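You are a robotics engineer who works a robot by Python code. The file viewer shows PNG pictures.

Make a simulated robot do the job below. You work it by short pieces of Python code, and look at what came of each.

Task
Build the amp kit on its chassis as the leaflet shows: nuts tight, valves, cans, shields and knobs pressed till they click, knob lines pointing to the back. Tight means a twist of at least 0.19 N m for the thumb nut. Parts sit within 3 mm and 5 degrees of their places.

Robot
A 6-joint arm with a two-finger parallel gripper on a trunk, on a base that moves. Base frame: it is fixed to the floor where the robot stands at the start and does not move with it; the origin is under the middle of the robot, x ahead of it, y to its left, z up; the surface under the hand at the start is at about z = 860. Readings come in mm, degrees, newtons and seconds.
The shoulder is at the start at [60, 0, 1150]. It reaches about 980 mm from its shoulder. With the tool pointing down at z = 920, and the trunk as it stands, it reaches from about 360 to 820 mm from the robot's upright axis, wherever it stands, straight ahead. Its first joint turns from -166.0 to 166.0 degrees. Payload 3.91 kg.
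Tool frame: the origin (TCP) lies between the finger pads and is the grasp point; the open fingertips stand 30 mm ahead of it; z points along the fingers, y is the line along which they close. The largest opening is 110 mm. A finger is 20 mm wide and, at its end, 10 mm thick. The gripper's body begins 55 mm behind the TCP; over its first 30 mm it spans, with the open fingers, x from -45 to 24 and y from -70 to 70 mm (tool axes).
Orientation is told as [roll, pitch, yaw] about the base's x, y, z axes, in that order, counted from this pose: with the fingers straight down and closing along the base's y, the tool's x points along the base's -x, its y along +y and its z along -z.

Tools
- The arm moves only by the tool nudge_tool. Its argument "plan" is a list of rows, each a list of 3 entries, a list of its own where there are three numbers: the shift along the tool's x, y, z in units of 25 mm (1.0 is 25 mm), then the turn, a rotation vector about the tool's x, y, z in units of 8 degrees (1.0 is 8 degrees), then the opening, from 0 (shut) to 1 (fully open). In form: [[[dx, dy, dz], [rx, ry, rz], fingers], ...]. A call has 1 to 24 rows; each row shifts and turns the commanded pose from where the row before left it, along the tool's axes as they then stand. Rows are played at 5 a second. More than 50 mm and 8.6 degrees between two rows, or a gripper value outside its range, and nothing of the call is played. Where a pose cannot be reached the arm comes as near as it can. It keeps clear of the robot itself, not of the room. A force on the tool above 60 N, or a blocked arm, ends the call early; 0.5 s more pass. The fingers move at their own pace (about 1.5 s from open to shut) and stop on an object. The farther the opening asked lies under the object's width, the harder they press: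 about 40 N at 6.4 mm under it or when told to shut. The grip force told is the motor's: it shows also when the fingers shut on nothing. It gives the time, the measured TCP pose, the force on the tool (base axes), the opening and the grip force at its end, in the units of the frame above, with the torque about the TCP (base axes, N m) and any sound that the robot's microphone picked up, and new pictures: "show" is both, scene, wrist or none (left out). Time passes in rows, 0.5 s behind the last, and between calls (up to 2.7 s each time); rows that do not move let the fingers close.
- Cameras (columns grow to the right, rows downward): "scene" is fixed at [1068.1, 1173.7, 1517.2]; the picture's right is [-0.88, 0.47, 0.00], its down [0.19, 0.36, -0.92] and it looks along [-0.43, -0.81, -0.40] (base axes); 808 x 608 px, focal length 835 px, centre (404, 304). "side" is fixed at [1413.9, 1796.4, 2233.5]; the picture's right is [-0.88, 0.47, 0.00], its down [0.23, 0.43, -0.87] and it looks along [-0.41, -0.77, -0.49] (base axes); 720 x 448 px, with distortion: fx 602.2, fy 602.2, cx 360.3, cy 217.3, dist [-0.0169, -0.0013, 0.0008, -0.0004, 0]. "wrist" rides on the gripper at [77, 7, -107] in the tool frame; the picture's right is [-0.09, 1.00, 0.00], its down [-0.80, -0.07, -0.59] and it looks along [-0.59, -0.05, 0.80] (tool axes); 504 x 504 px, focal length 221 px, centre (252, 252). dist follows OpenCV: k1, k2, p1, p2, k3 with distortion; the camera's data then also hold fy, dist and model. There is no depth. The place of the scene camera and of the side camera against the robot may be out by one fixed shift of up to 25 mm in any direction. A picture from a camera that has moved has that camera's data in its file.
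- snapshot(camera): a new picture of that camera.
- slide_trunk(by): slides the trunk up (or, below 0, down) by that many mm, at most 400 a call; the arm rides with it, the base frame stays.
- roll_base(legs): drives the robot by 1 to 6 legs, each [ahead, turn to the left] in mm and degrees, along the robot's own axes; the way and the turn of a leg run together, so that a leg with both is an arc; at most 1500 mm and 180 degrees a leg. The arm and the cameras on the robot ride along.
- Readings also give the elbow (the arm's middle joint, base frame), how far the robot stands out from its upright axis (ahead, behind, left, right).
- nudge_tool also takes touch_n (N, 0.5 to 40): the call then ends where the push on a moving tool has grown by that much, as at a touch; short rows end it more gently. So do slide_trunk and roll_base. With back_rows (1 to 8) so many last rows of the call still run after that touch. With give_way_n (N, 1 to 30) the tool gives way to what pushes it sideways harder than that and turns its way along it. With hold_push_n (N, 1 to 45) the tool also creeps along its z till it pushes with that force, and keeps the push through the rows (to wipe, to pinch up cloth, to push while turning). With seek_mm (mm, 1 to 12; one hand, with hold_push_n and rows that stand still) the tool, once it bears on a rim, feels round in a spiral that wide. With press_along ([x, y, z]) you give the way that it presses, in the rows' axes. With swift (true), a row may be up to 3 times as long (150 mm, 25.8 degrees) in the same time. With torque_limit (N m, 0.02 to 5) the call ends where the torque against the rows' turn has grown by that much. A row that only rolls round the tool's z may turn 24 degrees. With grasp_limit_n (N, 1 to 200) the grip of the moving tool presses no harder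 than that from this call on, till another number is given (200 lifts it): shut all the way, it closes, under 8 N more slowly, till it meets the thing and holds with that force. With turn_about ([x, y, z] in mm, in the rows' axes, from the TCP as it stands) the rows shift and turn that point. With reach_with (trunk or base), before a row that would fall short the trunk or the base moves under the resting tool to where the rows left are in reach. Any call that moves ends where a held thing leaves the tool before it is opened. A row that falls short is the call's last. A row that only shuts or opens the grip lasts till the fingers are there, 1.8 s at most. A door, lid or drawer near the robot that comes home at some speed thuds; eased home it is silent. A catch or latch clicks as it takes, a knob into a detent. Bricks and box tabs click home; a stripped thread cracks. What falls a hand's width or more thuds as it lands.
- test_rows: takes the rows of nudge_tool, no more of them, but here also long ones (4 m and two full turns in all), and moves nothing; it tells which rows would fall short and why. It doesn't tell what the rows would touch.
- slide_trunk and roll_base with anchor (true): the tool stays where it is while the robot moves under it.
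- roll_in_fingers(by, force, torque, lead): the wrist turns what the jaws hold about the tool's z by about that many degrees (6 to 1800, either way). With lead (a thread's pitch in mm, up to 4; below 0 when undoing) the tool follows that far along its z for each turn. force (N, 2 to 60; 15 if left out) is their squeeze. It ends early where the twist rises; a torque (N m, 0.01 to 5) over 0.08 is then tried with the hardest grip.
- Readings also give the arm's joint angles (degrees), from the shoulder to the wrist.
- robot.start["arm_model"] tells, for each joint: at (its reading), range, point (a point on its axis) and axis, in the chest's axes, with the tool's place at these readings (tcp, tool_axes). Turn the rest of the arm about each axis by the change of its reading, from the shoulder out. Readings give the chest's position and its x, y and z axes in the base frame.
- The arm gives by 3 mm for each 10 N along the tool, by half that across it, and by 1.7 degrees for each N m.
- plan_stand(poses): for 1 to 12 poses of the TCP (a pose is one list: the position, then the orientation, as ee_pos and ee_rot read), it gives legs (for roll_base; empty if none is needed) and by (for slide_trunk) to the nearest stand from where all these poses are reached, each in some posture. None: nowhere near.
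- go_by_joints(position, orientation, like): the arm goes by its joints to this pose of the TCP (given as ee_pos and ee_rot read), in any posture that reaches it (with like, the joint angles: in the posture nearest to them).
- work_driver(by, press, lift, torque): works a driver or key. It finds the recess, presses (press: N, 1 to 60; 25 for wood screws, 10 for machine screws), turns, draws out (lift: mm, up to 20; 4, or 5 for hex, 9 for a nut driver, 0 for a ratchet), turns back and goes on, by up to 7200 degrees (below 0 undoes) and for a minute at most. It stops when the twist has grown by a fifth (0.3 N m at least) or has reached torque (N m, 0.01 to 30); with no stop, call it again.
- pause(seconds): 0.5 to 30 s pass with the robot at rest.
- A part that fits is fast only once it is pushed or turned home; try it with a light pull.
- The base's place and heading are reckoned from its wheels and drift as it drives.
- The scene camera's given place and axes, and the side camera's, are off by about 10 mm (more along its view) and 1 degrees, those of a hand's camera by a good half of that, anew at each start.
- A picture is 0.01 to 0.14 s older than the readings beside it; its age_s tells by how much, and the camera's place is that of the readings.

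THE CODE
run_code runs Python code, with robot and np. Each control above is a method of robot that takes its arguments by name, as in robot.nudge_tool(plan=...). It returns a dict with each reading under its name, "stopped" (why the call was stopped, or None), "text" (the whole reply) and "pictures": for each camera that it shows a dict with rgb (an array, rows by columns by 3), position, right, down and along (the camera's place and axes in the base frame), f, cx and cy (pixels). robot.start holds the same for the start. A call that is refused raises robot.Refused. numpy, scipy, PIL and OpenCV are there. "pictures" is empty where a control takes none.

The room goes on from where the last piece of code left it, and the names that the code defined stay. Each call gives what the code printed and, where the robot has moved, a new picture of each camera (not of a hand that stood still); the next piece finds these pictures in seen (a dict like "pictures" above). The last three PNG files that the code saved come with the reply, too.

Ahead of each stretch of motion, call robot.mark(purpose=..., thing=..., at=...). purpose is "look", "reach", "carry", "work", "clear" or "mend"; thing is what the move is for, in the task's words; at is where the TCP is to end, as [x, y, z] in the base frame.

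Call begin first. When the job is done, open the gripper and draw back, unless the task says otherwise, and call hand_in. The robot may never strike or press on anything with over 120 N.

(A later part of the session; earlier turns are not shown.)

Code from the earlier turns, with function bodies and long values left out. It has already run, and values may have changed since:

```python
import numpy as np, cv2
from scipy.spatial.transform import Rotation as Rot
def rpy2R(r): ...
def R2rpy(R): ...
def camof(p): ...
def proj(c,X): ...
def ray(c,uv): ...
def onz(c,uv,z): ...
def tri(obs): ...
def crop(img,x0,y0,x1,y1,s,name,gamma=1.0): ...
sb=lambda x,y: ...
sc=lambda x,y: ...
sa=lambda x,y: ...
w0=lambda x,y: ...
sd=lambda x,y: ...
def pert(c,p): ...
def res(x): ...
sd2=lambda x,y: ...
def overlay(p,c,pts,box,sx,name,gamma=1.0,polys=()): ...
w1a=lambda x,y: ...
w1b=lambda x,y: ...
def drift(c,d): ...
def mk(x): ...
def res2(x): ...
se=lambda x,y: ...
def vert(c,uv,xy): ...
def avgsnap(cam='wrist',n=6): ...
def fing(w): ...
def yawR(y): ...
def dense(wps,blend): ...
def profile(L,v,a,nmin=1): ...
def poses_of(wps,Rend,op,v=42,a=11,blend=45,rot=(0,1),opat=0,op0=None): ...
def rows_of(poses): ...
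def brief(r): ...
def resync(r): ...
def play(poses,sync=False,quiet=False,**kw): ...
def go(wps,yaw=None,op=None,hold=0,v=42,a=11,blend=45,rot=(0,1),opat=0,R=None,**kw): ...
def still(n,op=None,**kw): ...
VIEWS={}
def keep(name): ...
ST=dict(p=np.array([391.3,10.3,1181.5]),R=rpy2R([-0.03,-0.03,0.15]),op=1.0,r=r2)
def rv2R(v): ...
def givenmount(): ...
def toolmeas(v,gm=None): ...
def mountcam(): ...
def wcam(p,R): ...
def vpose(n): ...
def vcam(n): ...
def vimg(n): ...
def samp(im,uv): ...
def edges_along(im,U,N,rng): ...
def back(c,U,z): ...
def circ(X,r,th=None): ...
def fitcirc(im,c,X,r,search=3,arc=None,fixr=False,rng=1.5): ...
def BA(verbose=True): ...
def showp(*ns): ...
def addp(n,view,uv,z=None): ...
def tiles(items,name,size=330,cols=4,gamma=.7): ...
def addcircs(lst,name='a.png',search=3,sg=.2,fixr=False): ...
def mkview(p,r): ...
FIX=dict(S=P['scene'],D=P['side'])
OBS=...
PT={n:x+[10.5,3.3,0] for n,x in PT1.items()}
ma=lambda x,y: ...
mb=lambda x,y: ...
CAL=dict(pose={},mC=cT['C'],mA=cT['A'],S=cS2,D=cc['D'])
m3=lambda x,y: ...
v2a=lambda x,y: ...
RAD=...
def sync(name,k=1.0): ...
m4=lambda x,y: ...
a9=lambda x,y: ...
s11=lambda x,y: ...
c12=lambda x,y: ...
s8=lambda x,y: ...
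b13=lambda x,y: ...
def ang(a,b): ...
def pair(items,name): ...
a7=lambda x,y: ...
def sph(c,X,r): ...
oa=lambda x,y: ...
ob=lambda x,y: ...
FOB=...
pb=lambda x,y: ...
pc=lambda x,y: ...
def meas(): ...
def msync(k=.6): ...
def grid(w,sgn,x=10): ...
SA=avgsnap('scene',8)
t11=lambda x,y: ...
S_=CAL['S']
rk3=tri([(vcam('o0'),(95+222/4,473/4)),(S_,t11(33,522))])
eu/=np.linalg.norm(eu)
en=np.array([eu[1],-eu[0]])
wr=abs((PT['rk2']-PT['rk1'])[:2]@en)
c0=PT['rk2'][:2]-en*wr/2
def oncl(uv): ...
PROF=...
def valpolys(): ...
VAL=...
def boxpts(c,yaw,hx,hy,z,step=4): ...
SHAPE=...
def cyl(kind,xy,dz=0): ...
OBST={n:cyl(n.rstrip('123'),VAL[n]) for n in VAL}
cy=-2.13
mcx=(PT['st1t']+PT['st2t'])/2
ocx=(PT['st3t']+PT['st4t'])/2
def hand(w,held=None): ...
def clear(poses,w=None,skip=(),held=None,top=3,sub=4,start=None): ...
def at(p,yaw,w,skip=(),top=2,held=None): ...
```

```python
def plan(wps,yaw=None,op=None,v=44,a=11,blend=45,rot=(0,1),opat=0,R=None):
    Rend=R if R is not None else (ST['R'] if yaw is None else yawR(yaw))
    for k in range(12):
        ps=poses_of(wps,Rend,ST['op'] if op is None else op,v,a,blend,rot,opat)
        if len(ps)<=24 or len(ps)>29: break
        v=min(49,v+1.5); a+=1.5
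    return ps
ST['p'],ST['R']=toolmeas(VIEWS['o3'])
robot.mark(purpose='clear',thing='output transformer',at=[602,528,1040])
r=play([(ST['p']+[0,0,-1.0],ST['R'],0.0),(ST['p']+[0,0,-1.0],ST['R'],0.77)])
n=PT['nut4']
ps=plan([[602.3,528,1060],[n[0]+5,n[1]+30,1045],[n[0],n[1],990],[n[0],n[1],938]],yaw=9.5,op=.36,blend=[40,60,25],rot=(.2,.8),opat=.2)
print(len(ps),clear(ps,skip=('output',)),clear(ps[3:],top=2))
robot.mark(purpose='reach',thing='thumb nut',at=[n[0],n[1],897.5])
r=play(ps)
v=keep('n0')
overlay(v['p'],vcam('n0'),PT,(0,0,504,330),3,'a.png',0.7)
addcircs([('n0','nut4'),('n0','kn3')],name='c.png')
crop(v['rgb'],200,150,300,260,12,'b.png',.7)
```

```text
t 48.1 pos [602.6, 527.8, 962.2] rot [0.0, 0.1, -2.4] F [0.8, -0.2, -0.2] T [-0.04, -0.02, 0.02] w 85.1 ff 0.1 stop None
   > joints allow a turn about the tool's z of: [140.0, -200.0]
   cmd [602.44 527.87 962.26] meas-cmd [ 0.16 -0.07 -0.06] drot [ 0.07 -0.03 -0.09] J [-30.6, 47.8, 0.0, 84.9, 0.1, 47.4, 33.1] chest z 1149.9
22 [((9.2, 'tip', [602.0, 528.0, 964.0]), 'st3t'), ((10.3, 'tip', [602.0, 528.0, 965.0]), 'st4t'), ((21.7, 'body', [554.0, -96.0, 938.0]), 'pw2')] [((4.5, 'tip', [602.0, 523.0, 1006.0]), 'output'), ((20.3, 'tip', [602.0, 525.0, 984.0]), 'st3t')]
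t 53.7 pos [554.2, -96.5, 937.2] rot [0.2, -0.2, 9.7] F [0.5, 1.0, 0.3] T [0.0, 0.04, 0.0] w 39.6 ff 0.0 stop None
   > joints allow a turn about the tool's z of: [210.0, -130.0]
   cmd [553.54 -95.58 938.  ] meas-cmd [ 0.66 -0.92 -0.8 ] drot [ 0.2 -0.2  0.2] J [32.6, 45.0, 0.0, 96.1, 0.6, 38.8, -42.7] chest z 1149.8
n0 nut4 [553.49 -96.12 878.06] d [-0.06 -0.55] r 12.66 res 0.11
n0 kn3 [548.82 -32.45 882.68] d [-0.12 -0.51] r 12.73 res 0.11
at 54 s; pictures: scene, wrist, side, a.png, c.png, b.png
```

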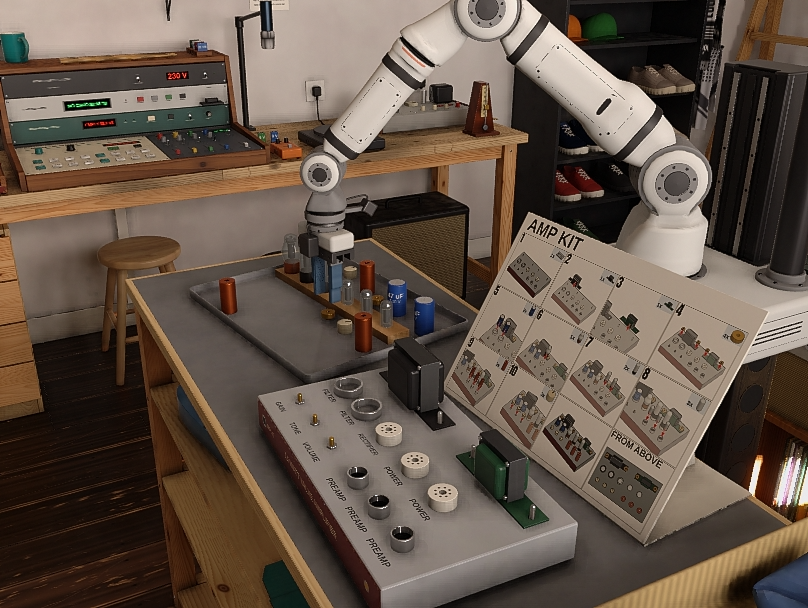

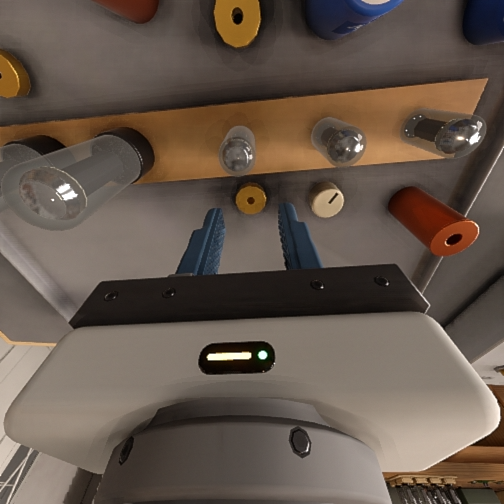

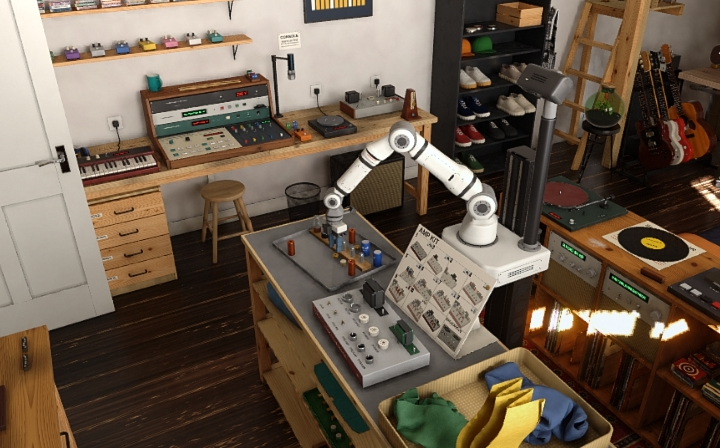

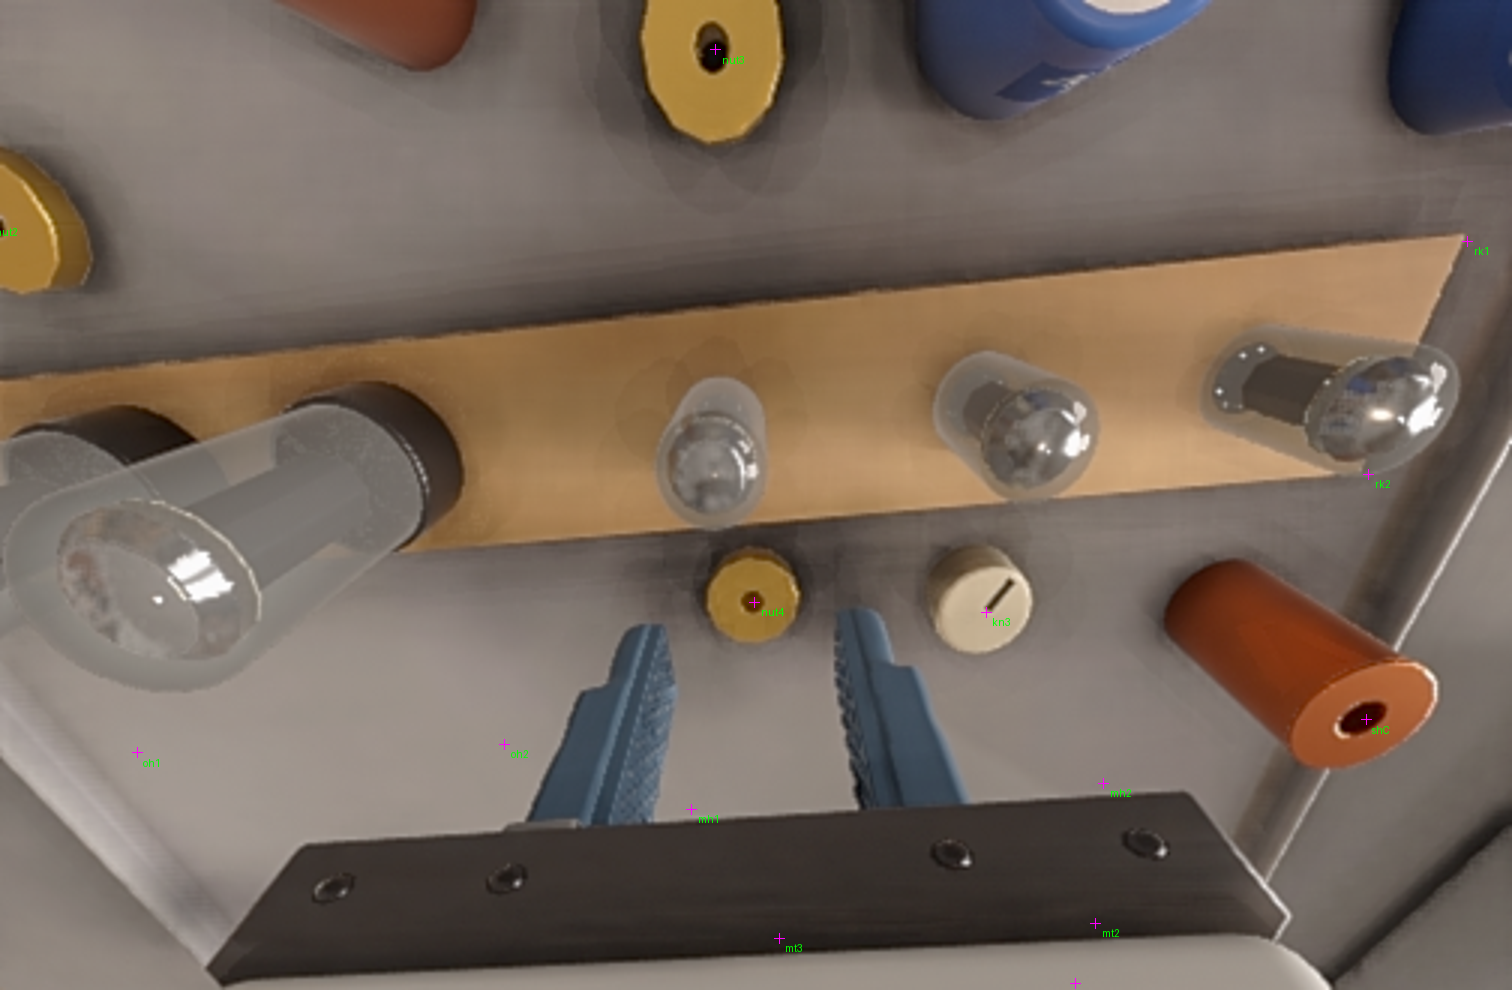

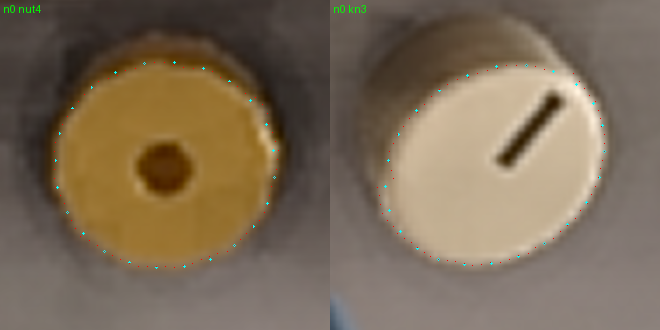

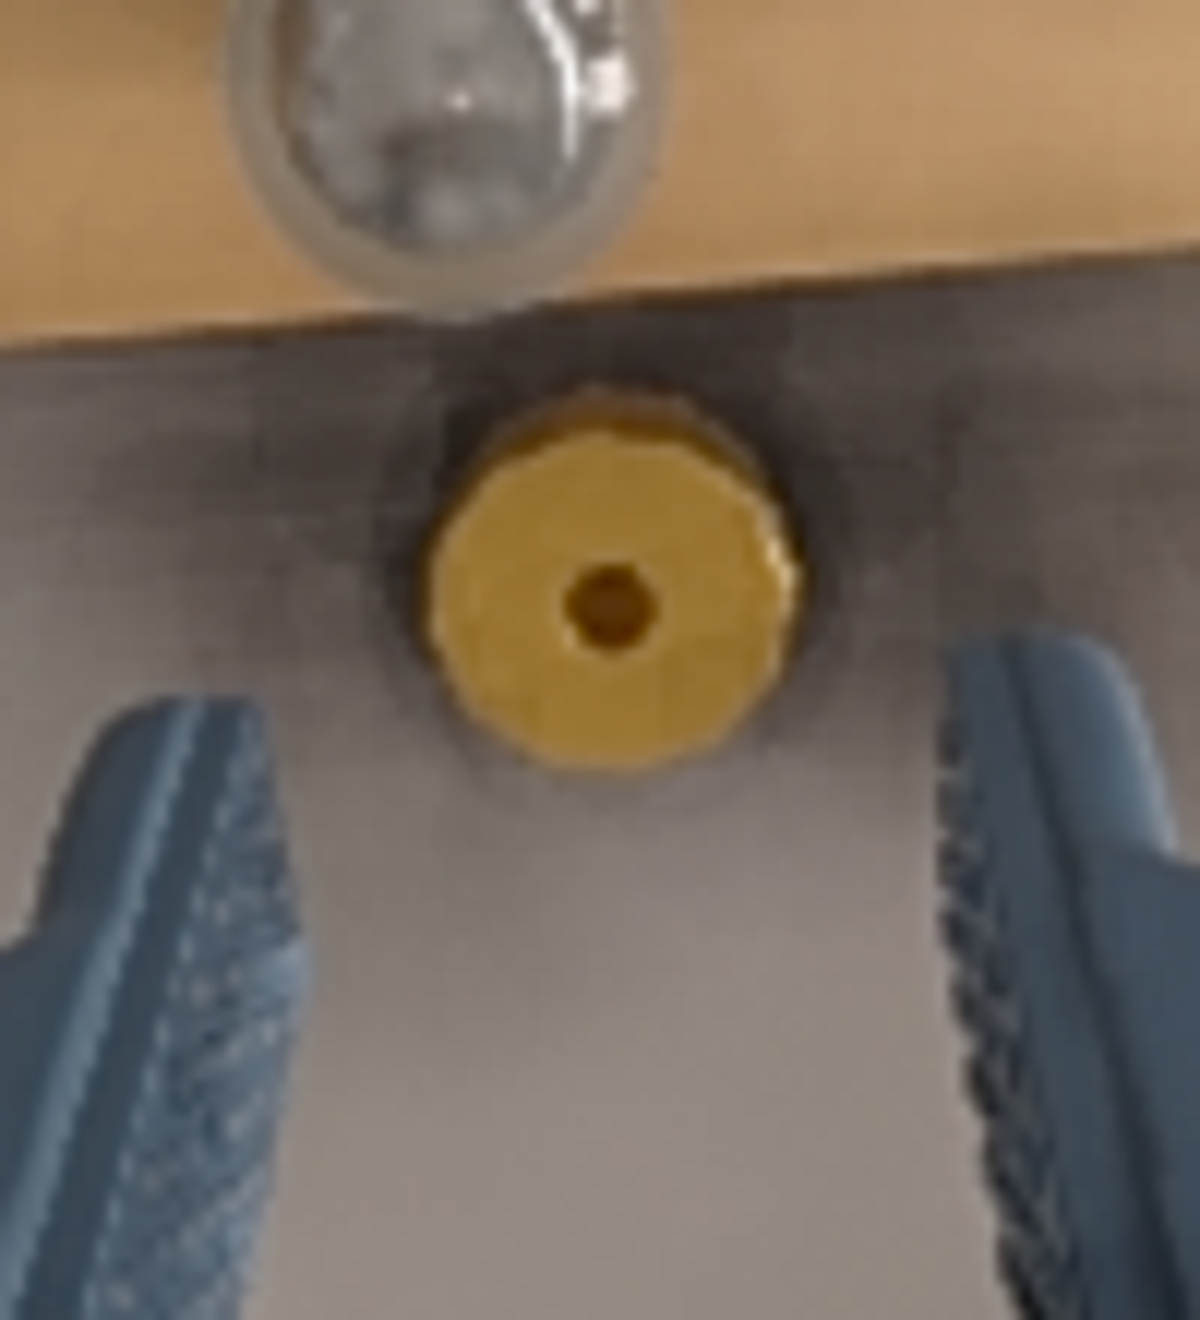

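```python
nb=lambda x,y:(200+x/12,150+y/12)
FOB+=[('n0','W',1,-1,nb(260,698),.3),('n0','W',-1,-1,nb(313,965),.45),('n0','W',1,1,nb(948,645),.3)]
addp('rk1','n0',m3(1466,235)+(.35,))
addcircs([('n0','shC'),('n0','nut3',[(-75,95)]) ],name='c.png')
BA(); showp('nut4','nut3','kn3','shC')
v=VIEWS['n0']; c=vcam('n0')
overlay(v['p'],c,{},(0,100,504,240),3,'a.png',.7,valpolys())
sync('n0',.6)
n=PT['nut4']
ps=poses_of([[n[0],n[1],915],[n[0],n[1],897.5]],yawR(9.5),0.33,v=14,a=6,blend=8,rot=(0,.5))
ps+=[ps[-1],(ps[-1][0],ps[-1][1],0.0)]
r=play(ps,grasp_limit_n=20)
v=keep('n1')
crop(v['rgb'],200,170,300,280,12,'b.png',.7)
```

```text
n0 shC [548.18  42.87 926.5 ] d [-0.46 -1.22] r 14.44 res 0.19
n0 nut3 [ 446.45 -112.03  878.09] d [-0.26 -0.57] r 12.70 res 0.11
cost 111.7 n 371 mount [  77.57    8.57 -116.07] [ 0.46 -0.31 -0.06] sd [0.31 0.19 0.59 0.05 0.07 0.05] fing [-0.34  0.76  0.03]
scene [ 13.86  11.12 -11.02   0.34   0.15  -0.06] drift [10.46  2.58 -0.01  0.2   0.5   0.04]
   m3 [ 0.22 -0.04  0.15  0.03 -0.02 -0.01]
   m4 [-0.16  0.12 -0.05 -0.01  0.05 -0.01]
   m6 [ 0.09  0.78 -0.31  0.06 -0.01 -0.01]
   o0 [-0.34  0.03 -0.07  0.02  0.05  0.  ]
   o1 [ 0.06 -0.18  0.26 -0.01 -0.   -0.  ]
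   o2 [-0.25 -0.38  0.09 -0.1   0.01 -0.01]
   o3 [-0.09 -0.22 -0.3   0.01  0.   -0.04]
   n0 [ 0.06  0.35  0.16  0.05 -0.01 -0.02]
   big st1t S [-0.05 -0.68]
   big st1t m6 [ 0.99 -0.28]
   big sh1t o2 [-0.39  1.56]
   fingers 1.8
nut4 [553.65 -95.72 878.06] sd [0.3  0.21 0.65] ['S', 'v0', 'D', 'v1', 'm0', 'v2', 'm1', 'o0', 'n0']
nut3 [ 446.62 -111.64  878.08] sd [0.34 0.26 0.65] ['S', 'v0', 'D', 'v1', 'v2', 'n0']
kn3 [549.03 -32.11 882.68] sd [0.3  0.21 0.64] ['S', 'D', 'v1', 'm0', 'v2', 'm1', 'n0']
shC [548.71  43.86 926.21] sd [0.32 0.3  0.63] ['S', 'v0', 'D', 'v1', 'm0', 'v2', 'n0']
   at [554.05 -95.52 937.38] [ 0.12 -0.18  9.65]
t 56.1 pos [553.6, -95.7, 896.5] rot [-0.3, 0.2, 9.4] F [0.0, -0.2, 0.3] T [-0.06, 0.02, 0.01] w 24.7 ff 18.6 stop None
   > mean force: [0.11, 0.18, 0.27]
   > joints allow a turn about the tool's z of: [210.0, -130.0]
   cmd [553.65 -95.72 897.5 ] meas-cmd [-0.05  0.02 -1.  ] drot [-0.3  0.2 -0.1] J [32.4, 49.2, 0.0, 95.7, -0.3, 35.0, -41.5] chest z 1149.8
at 56 s; pictures: scene, wrist, side, c.png, a.png, b.png
```

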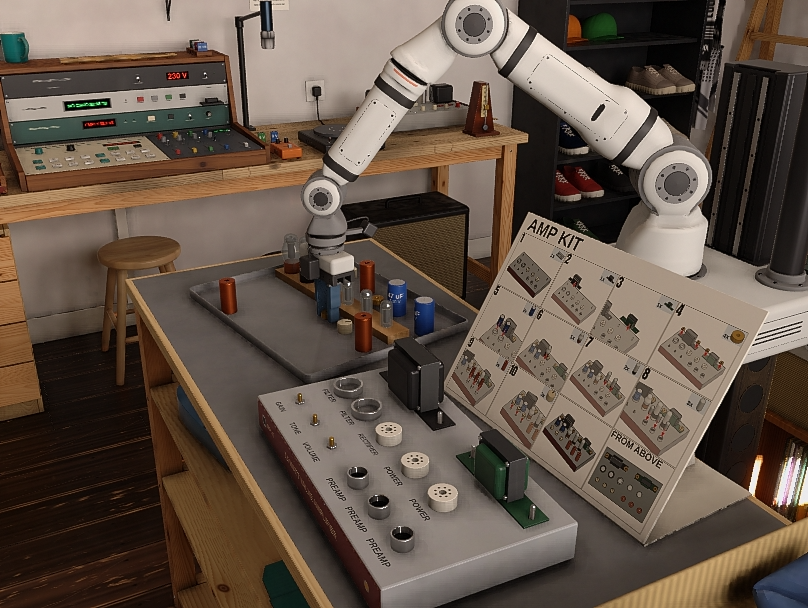

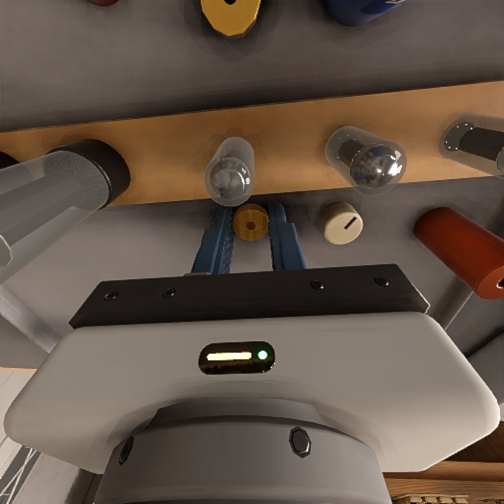

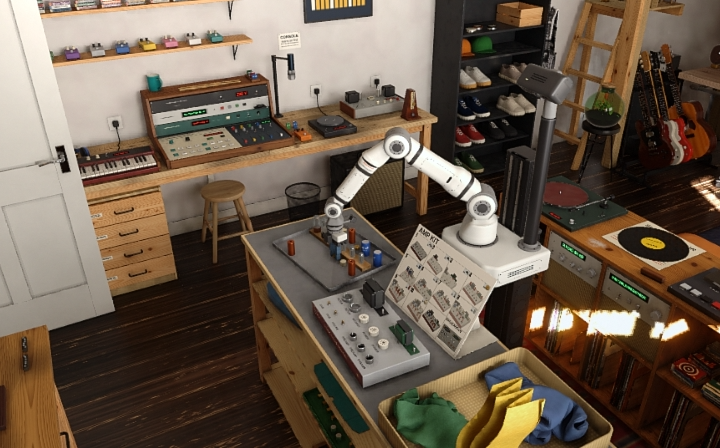

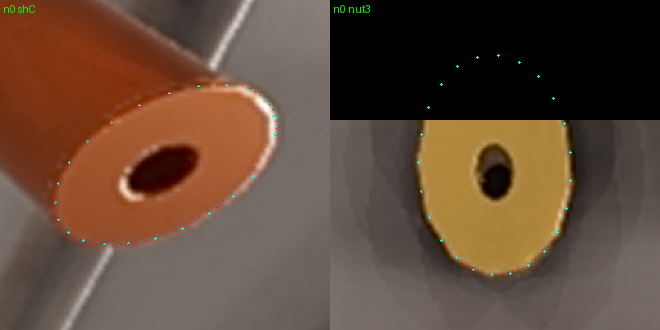

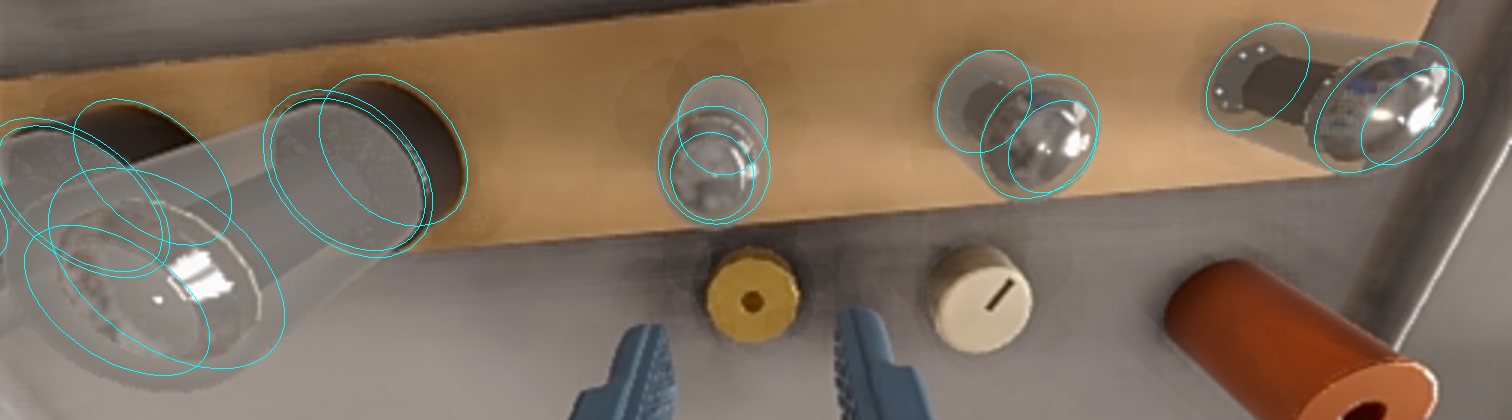

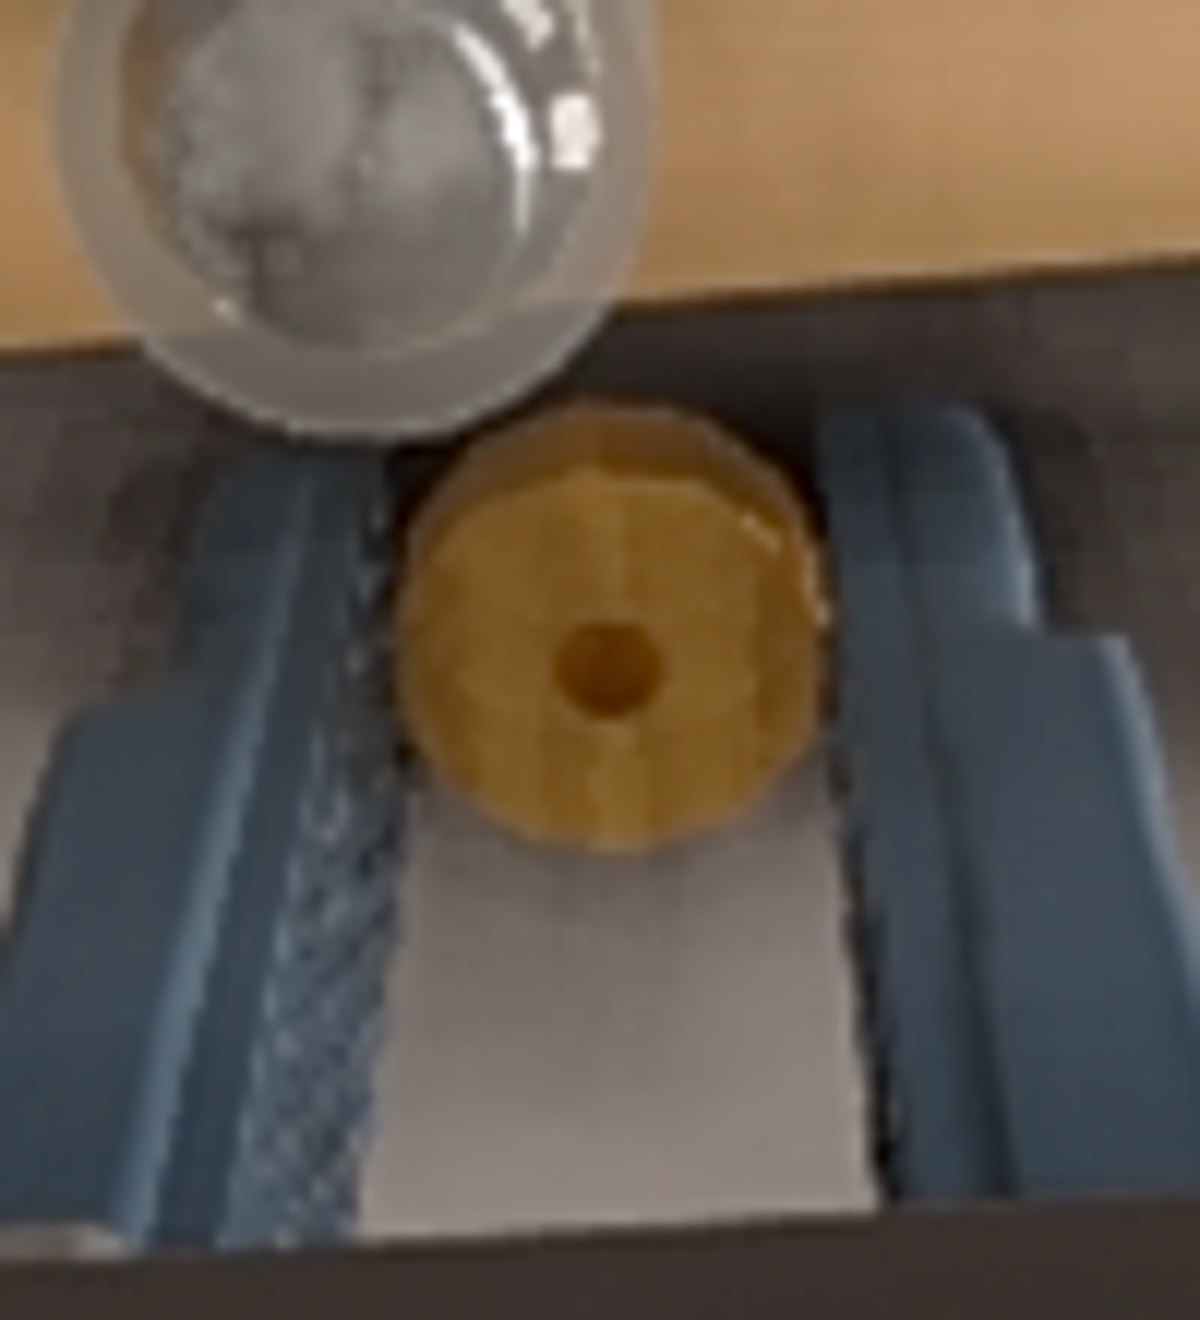

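```python
def inhand(view,z,r,name='c.png',arc=None,search=2,x0=(0,0)):
    mc=mountcam(); im=vimg(view); X,rr,res,E=fitcirc(im,mc,[x0[0],x0[1],z],r,search=search,arc=arc,fixr=arc is not None)
    print('   in hand',X,'r %.2f res %.2f'%(rr,res)); tiles([(im,proj(mc,circ(X,rr)),E,view)],name,size=500); return X
addcircs([('n1','kn3')],name='a.png')
p,R=vpose('n1'); zt=p[2]-PT['nut4'][2]
H=inhand('n1',zt,12.7); H2=inhand('n1',zt,3.1,name='a.png',x0=H[:2],search=1)
del OBST['nut4']
yaw=-48; stud=PT['st1t']; off=yawR(yaw)@np.array([H2[0],H2[1],0]); T=np.array([stud[0]-off[0],stud[1]-off[1],0])
zc=934.8+zt+13.3; print(T,zc)
ps=plan([[ST['p'][0],ST['p'][1],1000],T+[0,0,1020],T+[0,0,zc+5]],yaw=yaw,blend=[40,35],rot=(.25,.85),v=40,a=10)
print(len(ps),clear(ps,w=25,held=(13,32)))
robot.mark(purpose='carry',thing='thumb nut',at=[T[0],T[1],zc])
r=play(ps)
v=keep('n2'); v['sceneavg']=avgsnap('scene',4); print(toolmeas(v)[0],R2rpy(toolmeas(v)[1]))
overlay(v['p'],vcam('n2'),{k:PT[k] for k in('st1t','st1b')},(200,160,300,270),10,'b.png',.7,[circ(PT['st1b']+[0,0,3],3),circ(PT['st1t'],3)])
```

```text
n1 kn3 [547.99 -32.75 882.68] d [-1.04 -0.64] r 12.64 res 0.10
   in hand [ 0.47 -0.09 18.37] r 12.45 res 0.24
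   in hand [ 0.18 -0.12 18.37] r 3.17 res 0.09
[590.61 228.83   0.  ] 966.4718193378128
16 [((4.5, 'held', [591.0, 229.0, 971.0]), 'st1t'), ((5.0, 'finger', [591.0, 229.0, 977.0]), 'mains'), ((6.9, 'flange', [554.0, -96.0, 899.0]), 'pw2')]
t 59.7 pos [591.4, 230.2, 970.8] rot [-0.1, 0.1, -48.2] F [0.0, -0.2, -1.6] T [-0.02, 0.02, 0.0] w 24.6 ff 18.8 stop None
   > joints allow a turn about the tool's z of: [120.0, -220.0]
   cmd [590.61 228.83 971.47] meas-cmd [ 0.79  1.37 -0.67] drot [-0.1  0.1 -0.2] J [-2.0, 36.5, 0.0, 106.5, -0.1, 37.1, 50.4] chest z 1149.9
[592.15 229.49 970.93] [ -0.13   0.06 -48.22]
at 60 s; pictures: scene, wrist, side, c.png, a.png, b.png
```

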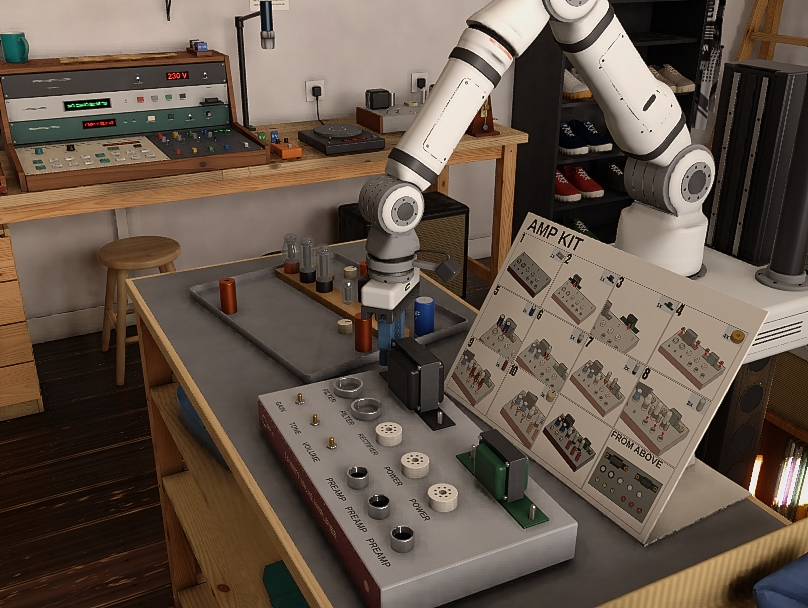

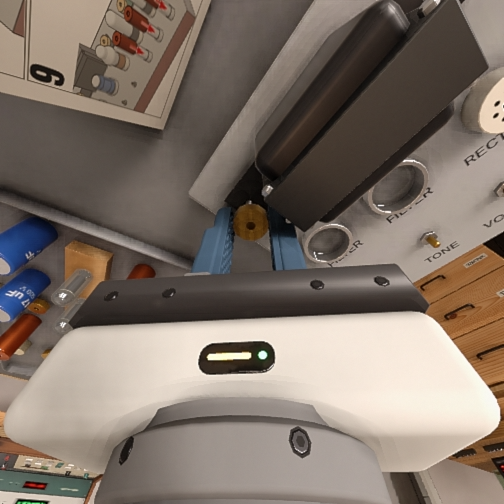

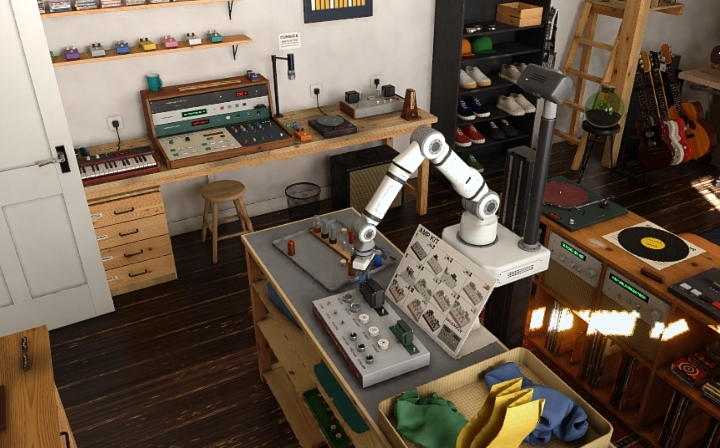

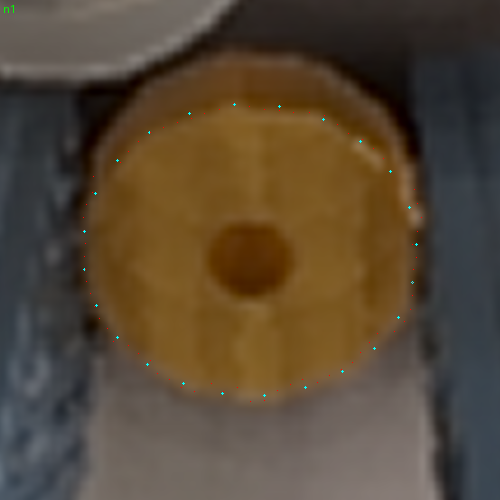

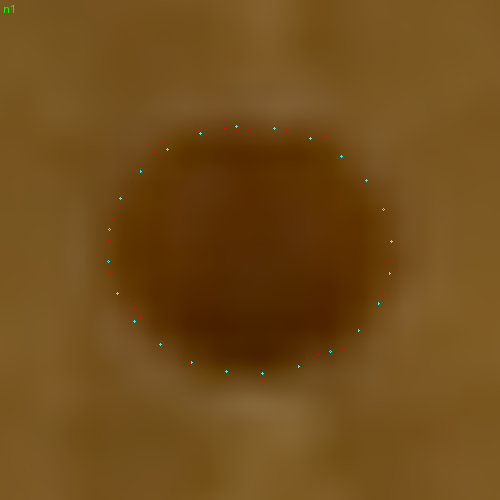

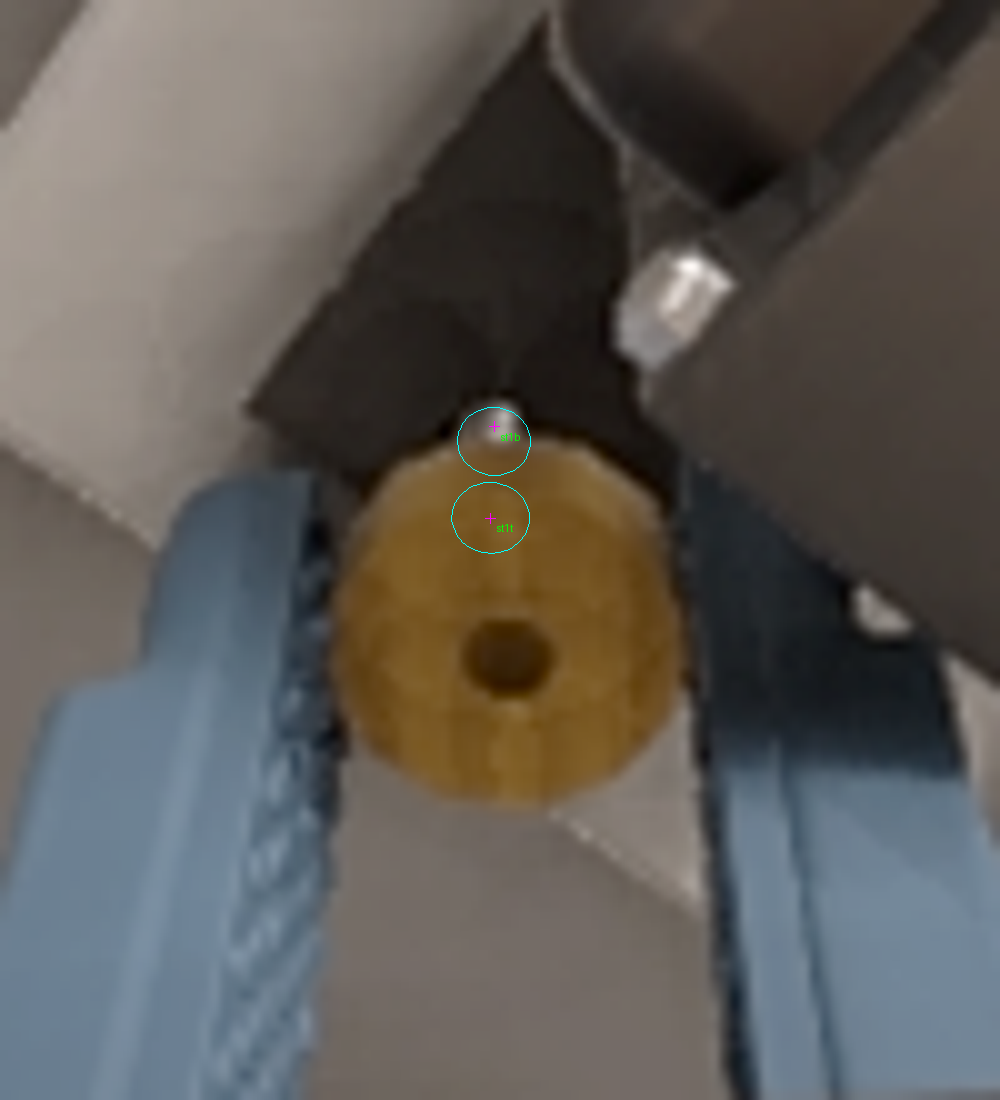

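```python
v=VIEWS['n2']
overlay(v['p'],vcam('n2'),{k:PT[k] for k in('cl1','cl2','sh2t','sh3t','oct1')},(295,140,504,275),7,'a.png',.8)
crop(FIX['S2']['rgb'],285,365,405,460,12,'b.png',.8)
overlay(v['p'],vcam('n2'),{k:PT[k] for k in('chBL','oct1','st2t','lfBL')},(150,0,504,220),4,'c.png',.8)
```

```text
at 60 s; pictures: a.png, b.png, c.png
```

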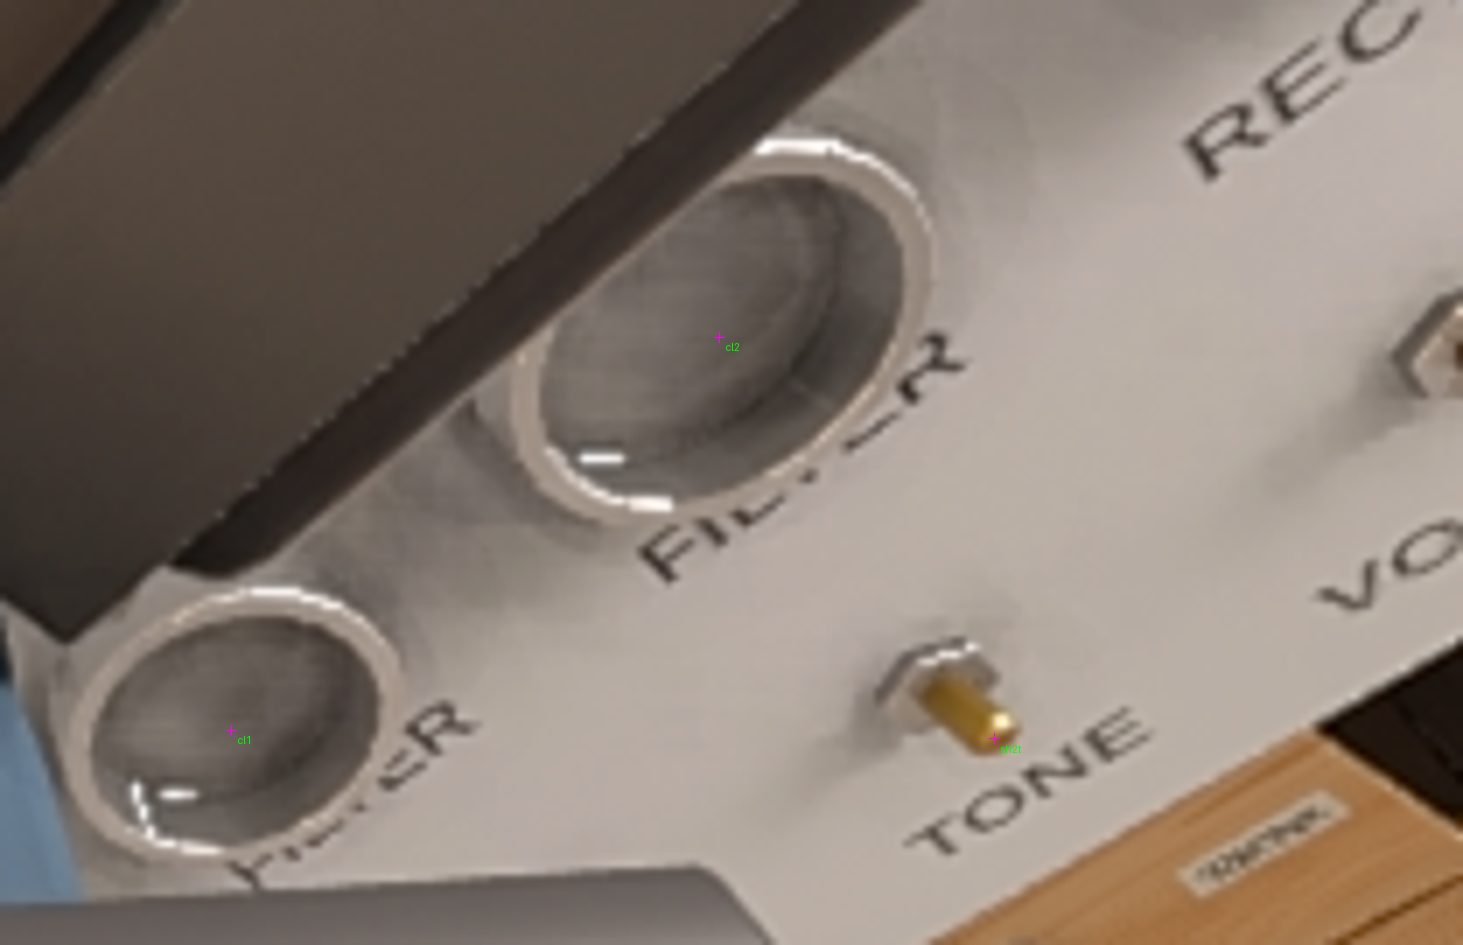

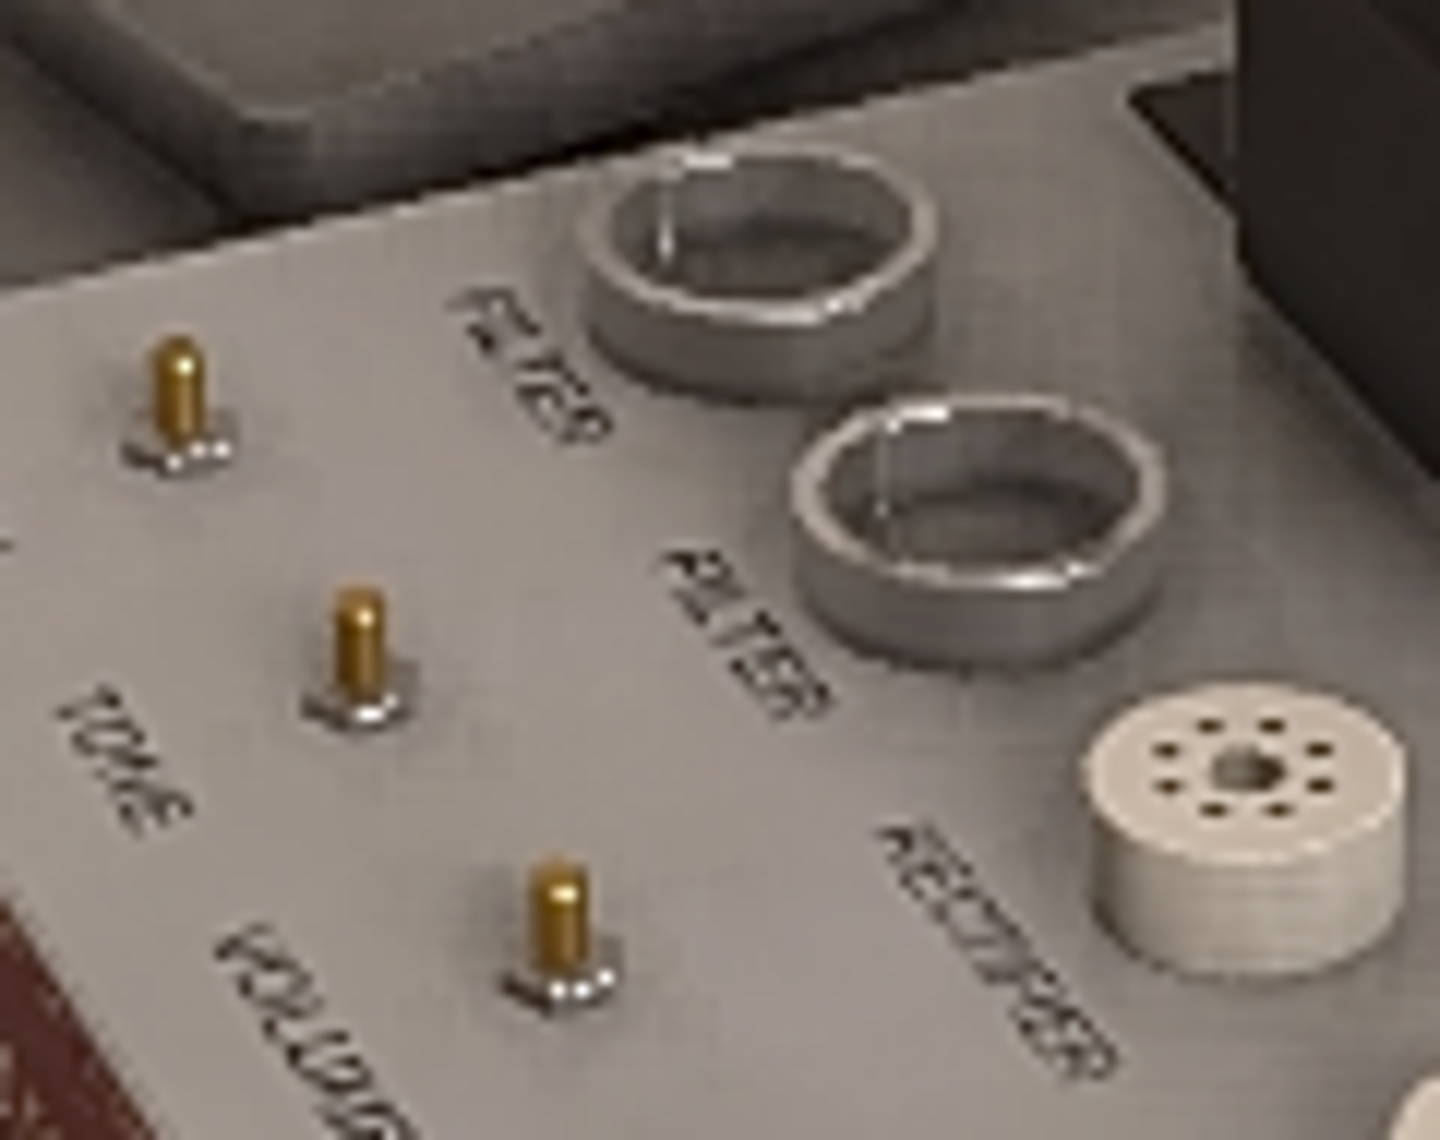

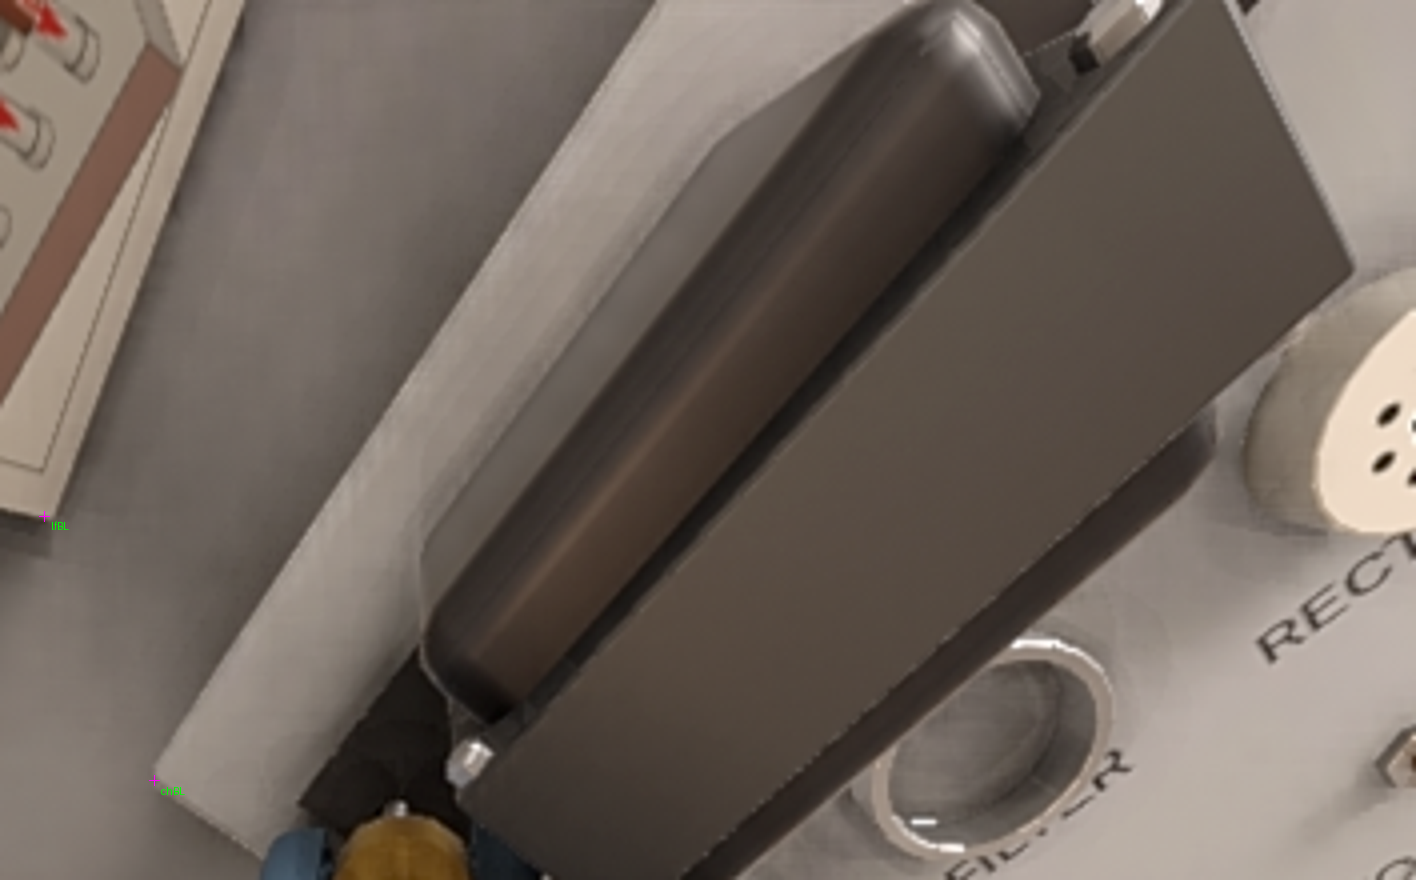

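```python
q12=lambda x,y:(285+x/12,365+y/12)
for n,u in dict(sh1t=(181,357),sh2t=(360,606),sh3t=(561,880)).items(): OBS[n]['S']=q12(*u)+(.25,); [OBS[n].pop(k,None) for k in('v0','o2')]
addp('sh2t','n2',(295+991/7,140+730/7,.35)); addp('sh1t','m0',m3(1402,891)+(.5,))
RAD.update(cl1=18,cl2=18)
for n in('cl1','cl2'): OBS[n].pop('v0',None)
addcircs([('n2','cl1'),('n2','cl2',[(-130,120)]),('o2','cl1'),('o2','cl2'),('o3','cl2'),('S','cl1'),('S','cl2'),('n2','oct1',[(-170,-50)])],search=2,name='c.png')
BA(); showp('cl1','cl2','sh1t','sh2t','sh3t','st1t','oct1')
p,R=vpose('n2'); print(p,R2rpy(R)); H3=inhand('n2',zt,3.1,name='a.png',x0=H2[:2],search=1); print('nut axis at bottom',p+R@np.array([H3[0],H3[1],31.7]))
```

```text
n2 cl1 [667.96 242.28 925.28] d [ 1.01 -0.62] r 17.92 res 0.11
n2 cl2 [670.31 307.99 925.28] d [ 0.88 -0.77] r 18.00 res 0.11
o2 cl1 [668.13 240.1  925.28] d [ 1.18 -2.8 ] r 17.76 res 0.18
o2 cl2 [670.51 305.74 925.28] d [ 1.08 -3.03] r 17.77 res 0.16
o3 cl2 [670.57 306.11 925.28] d [ 1.15 -2.65] r 17.80 res 0.13
S cl1 [665.51 239.96 925.28] d [-1.44 -2.94] r 17.70 res 0.21
S cl2 [668.07 305.09 925.28] d [-1.35 -3.68] r 17.81 res 0.28
n2 oct1 [671.74 378.23 929.82] d [-0.26  0.46] r 17.00 res 0.05
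cost 114.7 n 377 mount [  77.58    8.56 -116.08] [ 0.45 -0.31 -0.04] sd [0.3  0.17 0.58 0.05 0.07 0.04] fing [-0.34  0.76  0.03]
scene [ 14.56  11.67 -10.23   0.36   0.15  -0.08] drift [9.93 2.02 0.05 0.11 0.55 0.04]
   m6 [ 0.06  0.84 -0.38  0.05 -0.01 -0.  ]
   o0 [-0.39 -0.01 -0.13  0.01  0.05  0.01]
   o1 [ 0.01 -0.21  0.21 -0.02 -0.    0.  ]
   o2 [-0.2  -0.37  0.02 -0.04  0.04 -0.01]
   o3 [-0.16 -0.14 -0.15 -0.03 -0.01 -0.06]
   n0 [-0.03  0.34  0.1   0.04 -0.01 -0.01]
   n1 [ 0.47  0.22  0.36  0.02 -0.   -0.02]
   n2 [ 0.04 -0.2  -0.15 -0.01  0.02 -0.05]
   big st1t S [ 0.02 -0.7 ]
   big st1t m6 [ 1.04 -0.28]
   big sh1t m0 [0.35 1.8 ]
   fingers 1.8
cl1 [666.86 242.48 926.63] sd [0.31 0.37 0.67] ['S', 'D', 'n2', 'o2']
cl2 [669.31 307.56 926.61] sd [0.32 0.3  0.66] ['S', 'D', 'n2', 'o2', 'o3']
sh1t [738.2  239.48 926.94] sd [0.43 0.68 0.69] ['S', 'D', 'm0']
sh2t [740.52 299.89 927.01] sd [0.41 0.42 0.68] ['S', 'D', 'n2']
sh3t [742.73 359.37 926.98] sd [0.44 0.69 0.69] ['S', 'D']
st1t [590.29 228.92 931.61] sd [0.3  0.43 0.65] ['S', 'v0', 'D', 'm6']
oct1 [671.96 377.92 929.67] sd [0.33 0.3  0.65] ['S', 'D', 'v2', 'o2', 'n2']
[592.19 229.28 970.78] [ -0.15   0.07 -48.27]
   in hand [ 0.11 -0.08 18.37] r 3.14 res 0.08
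nut axis at bottom [591.96 229.29 939.08]
at 60 s; pictures: c.png, a.png
```

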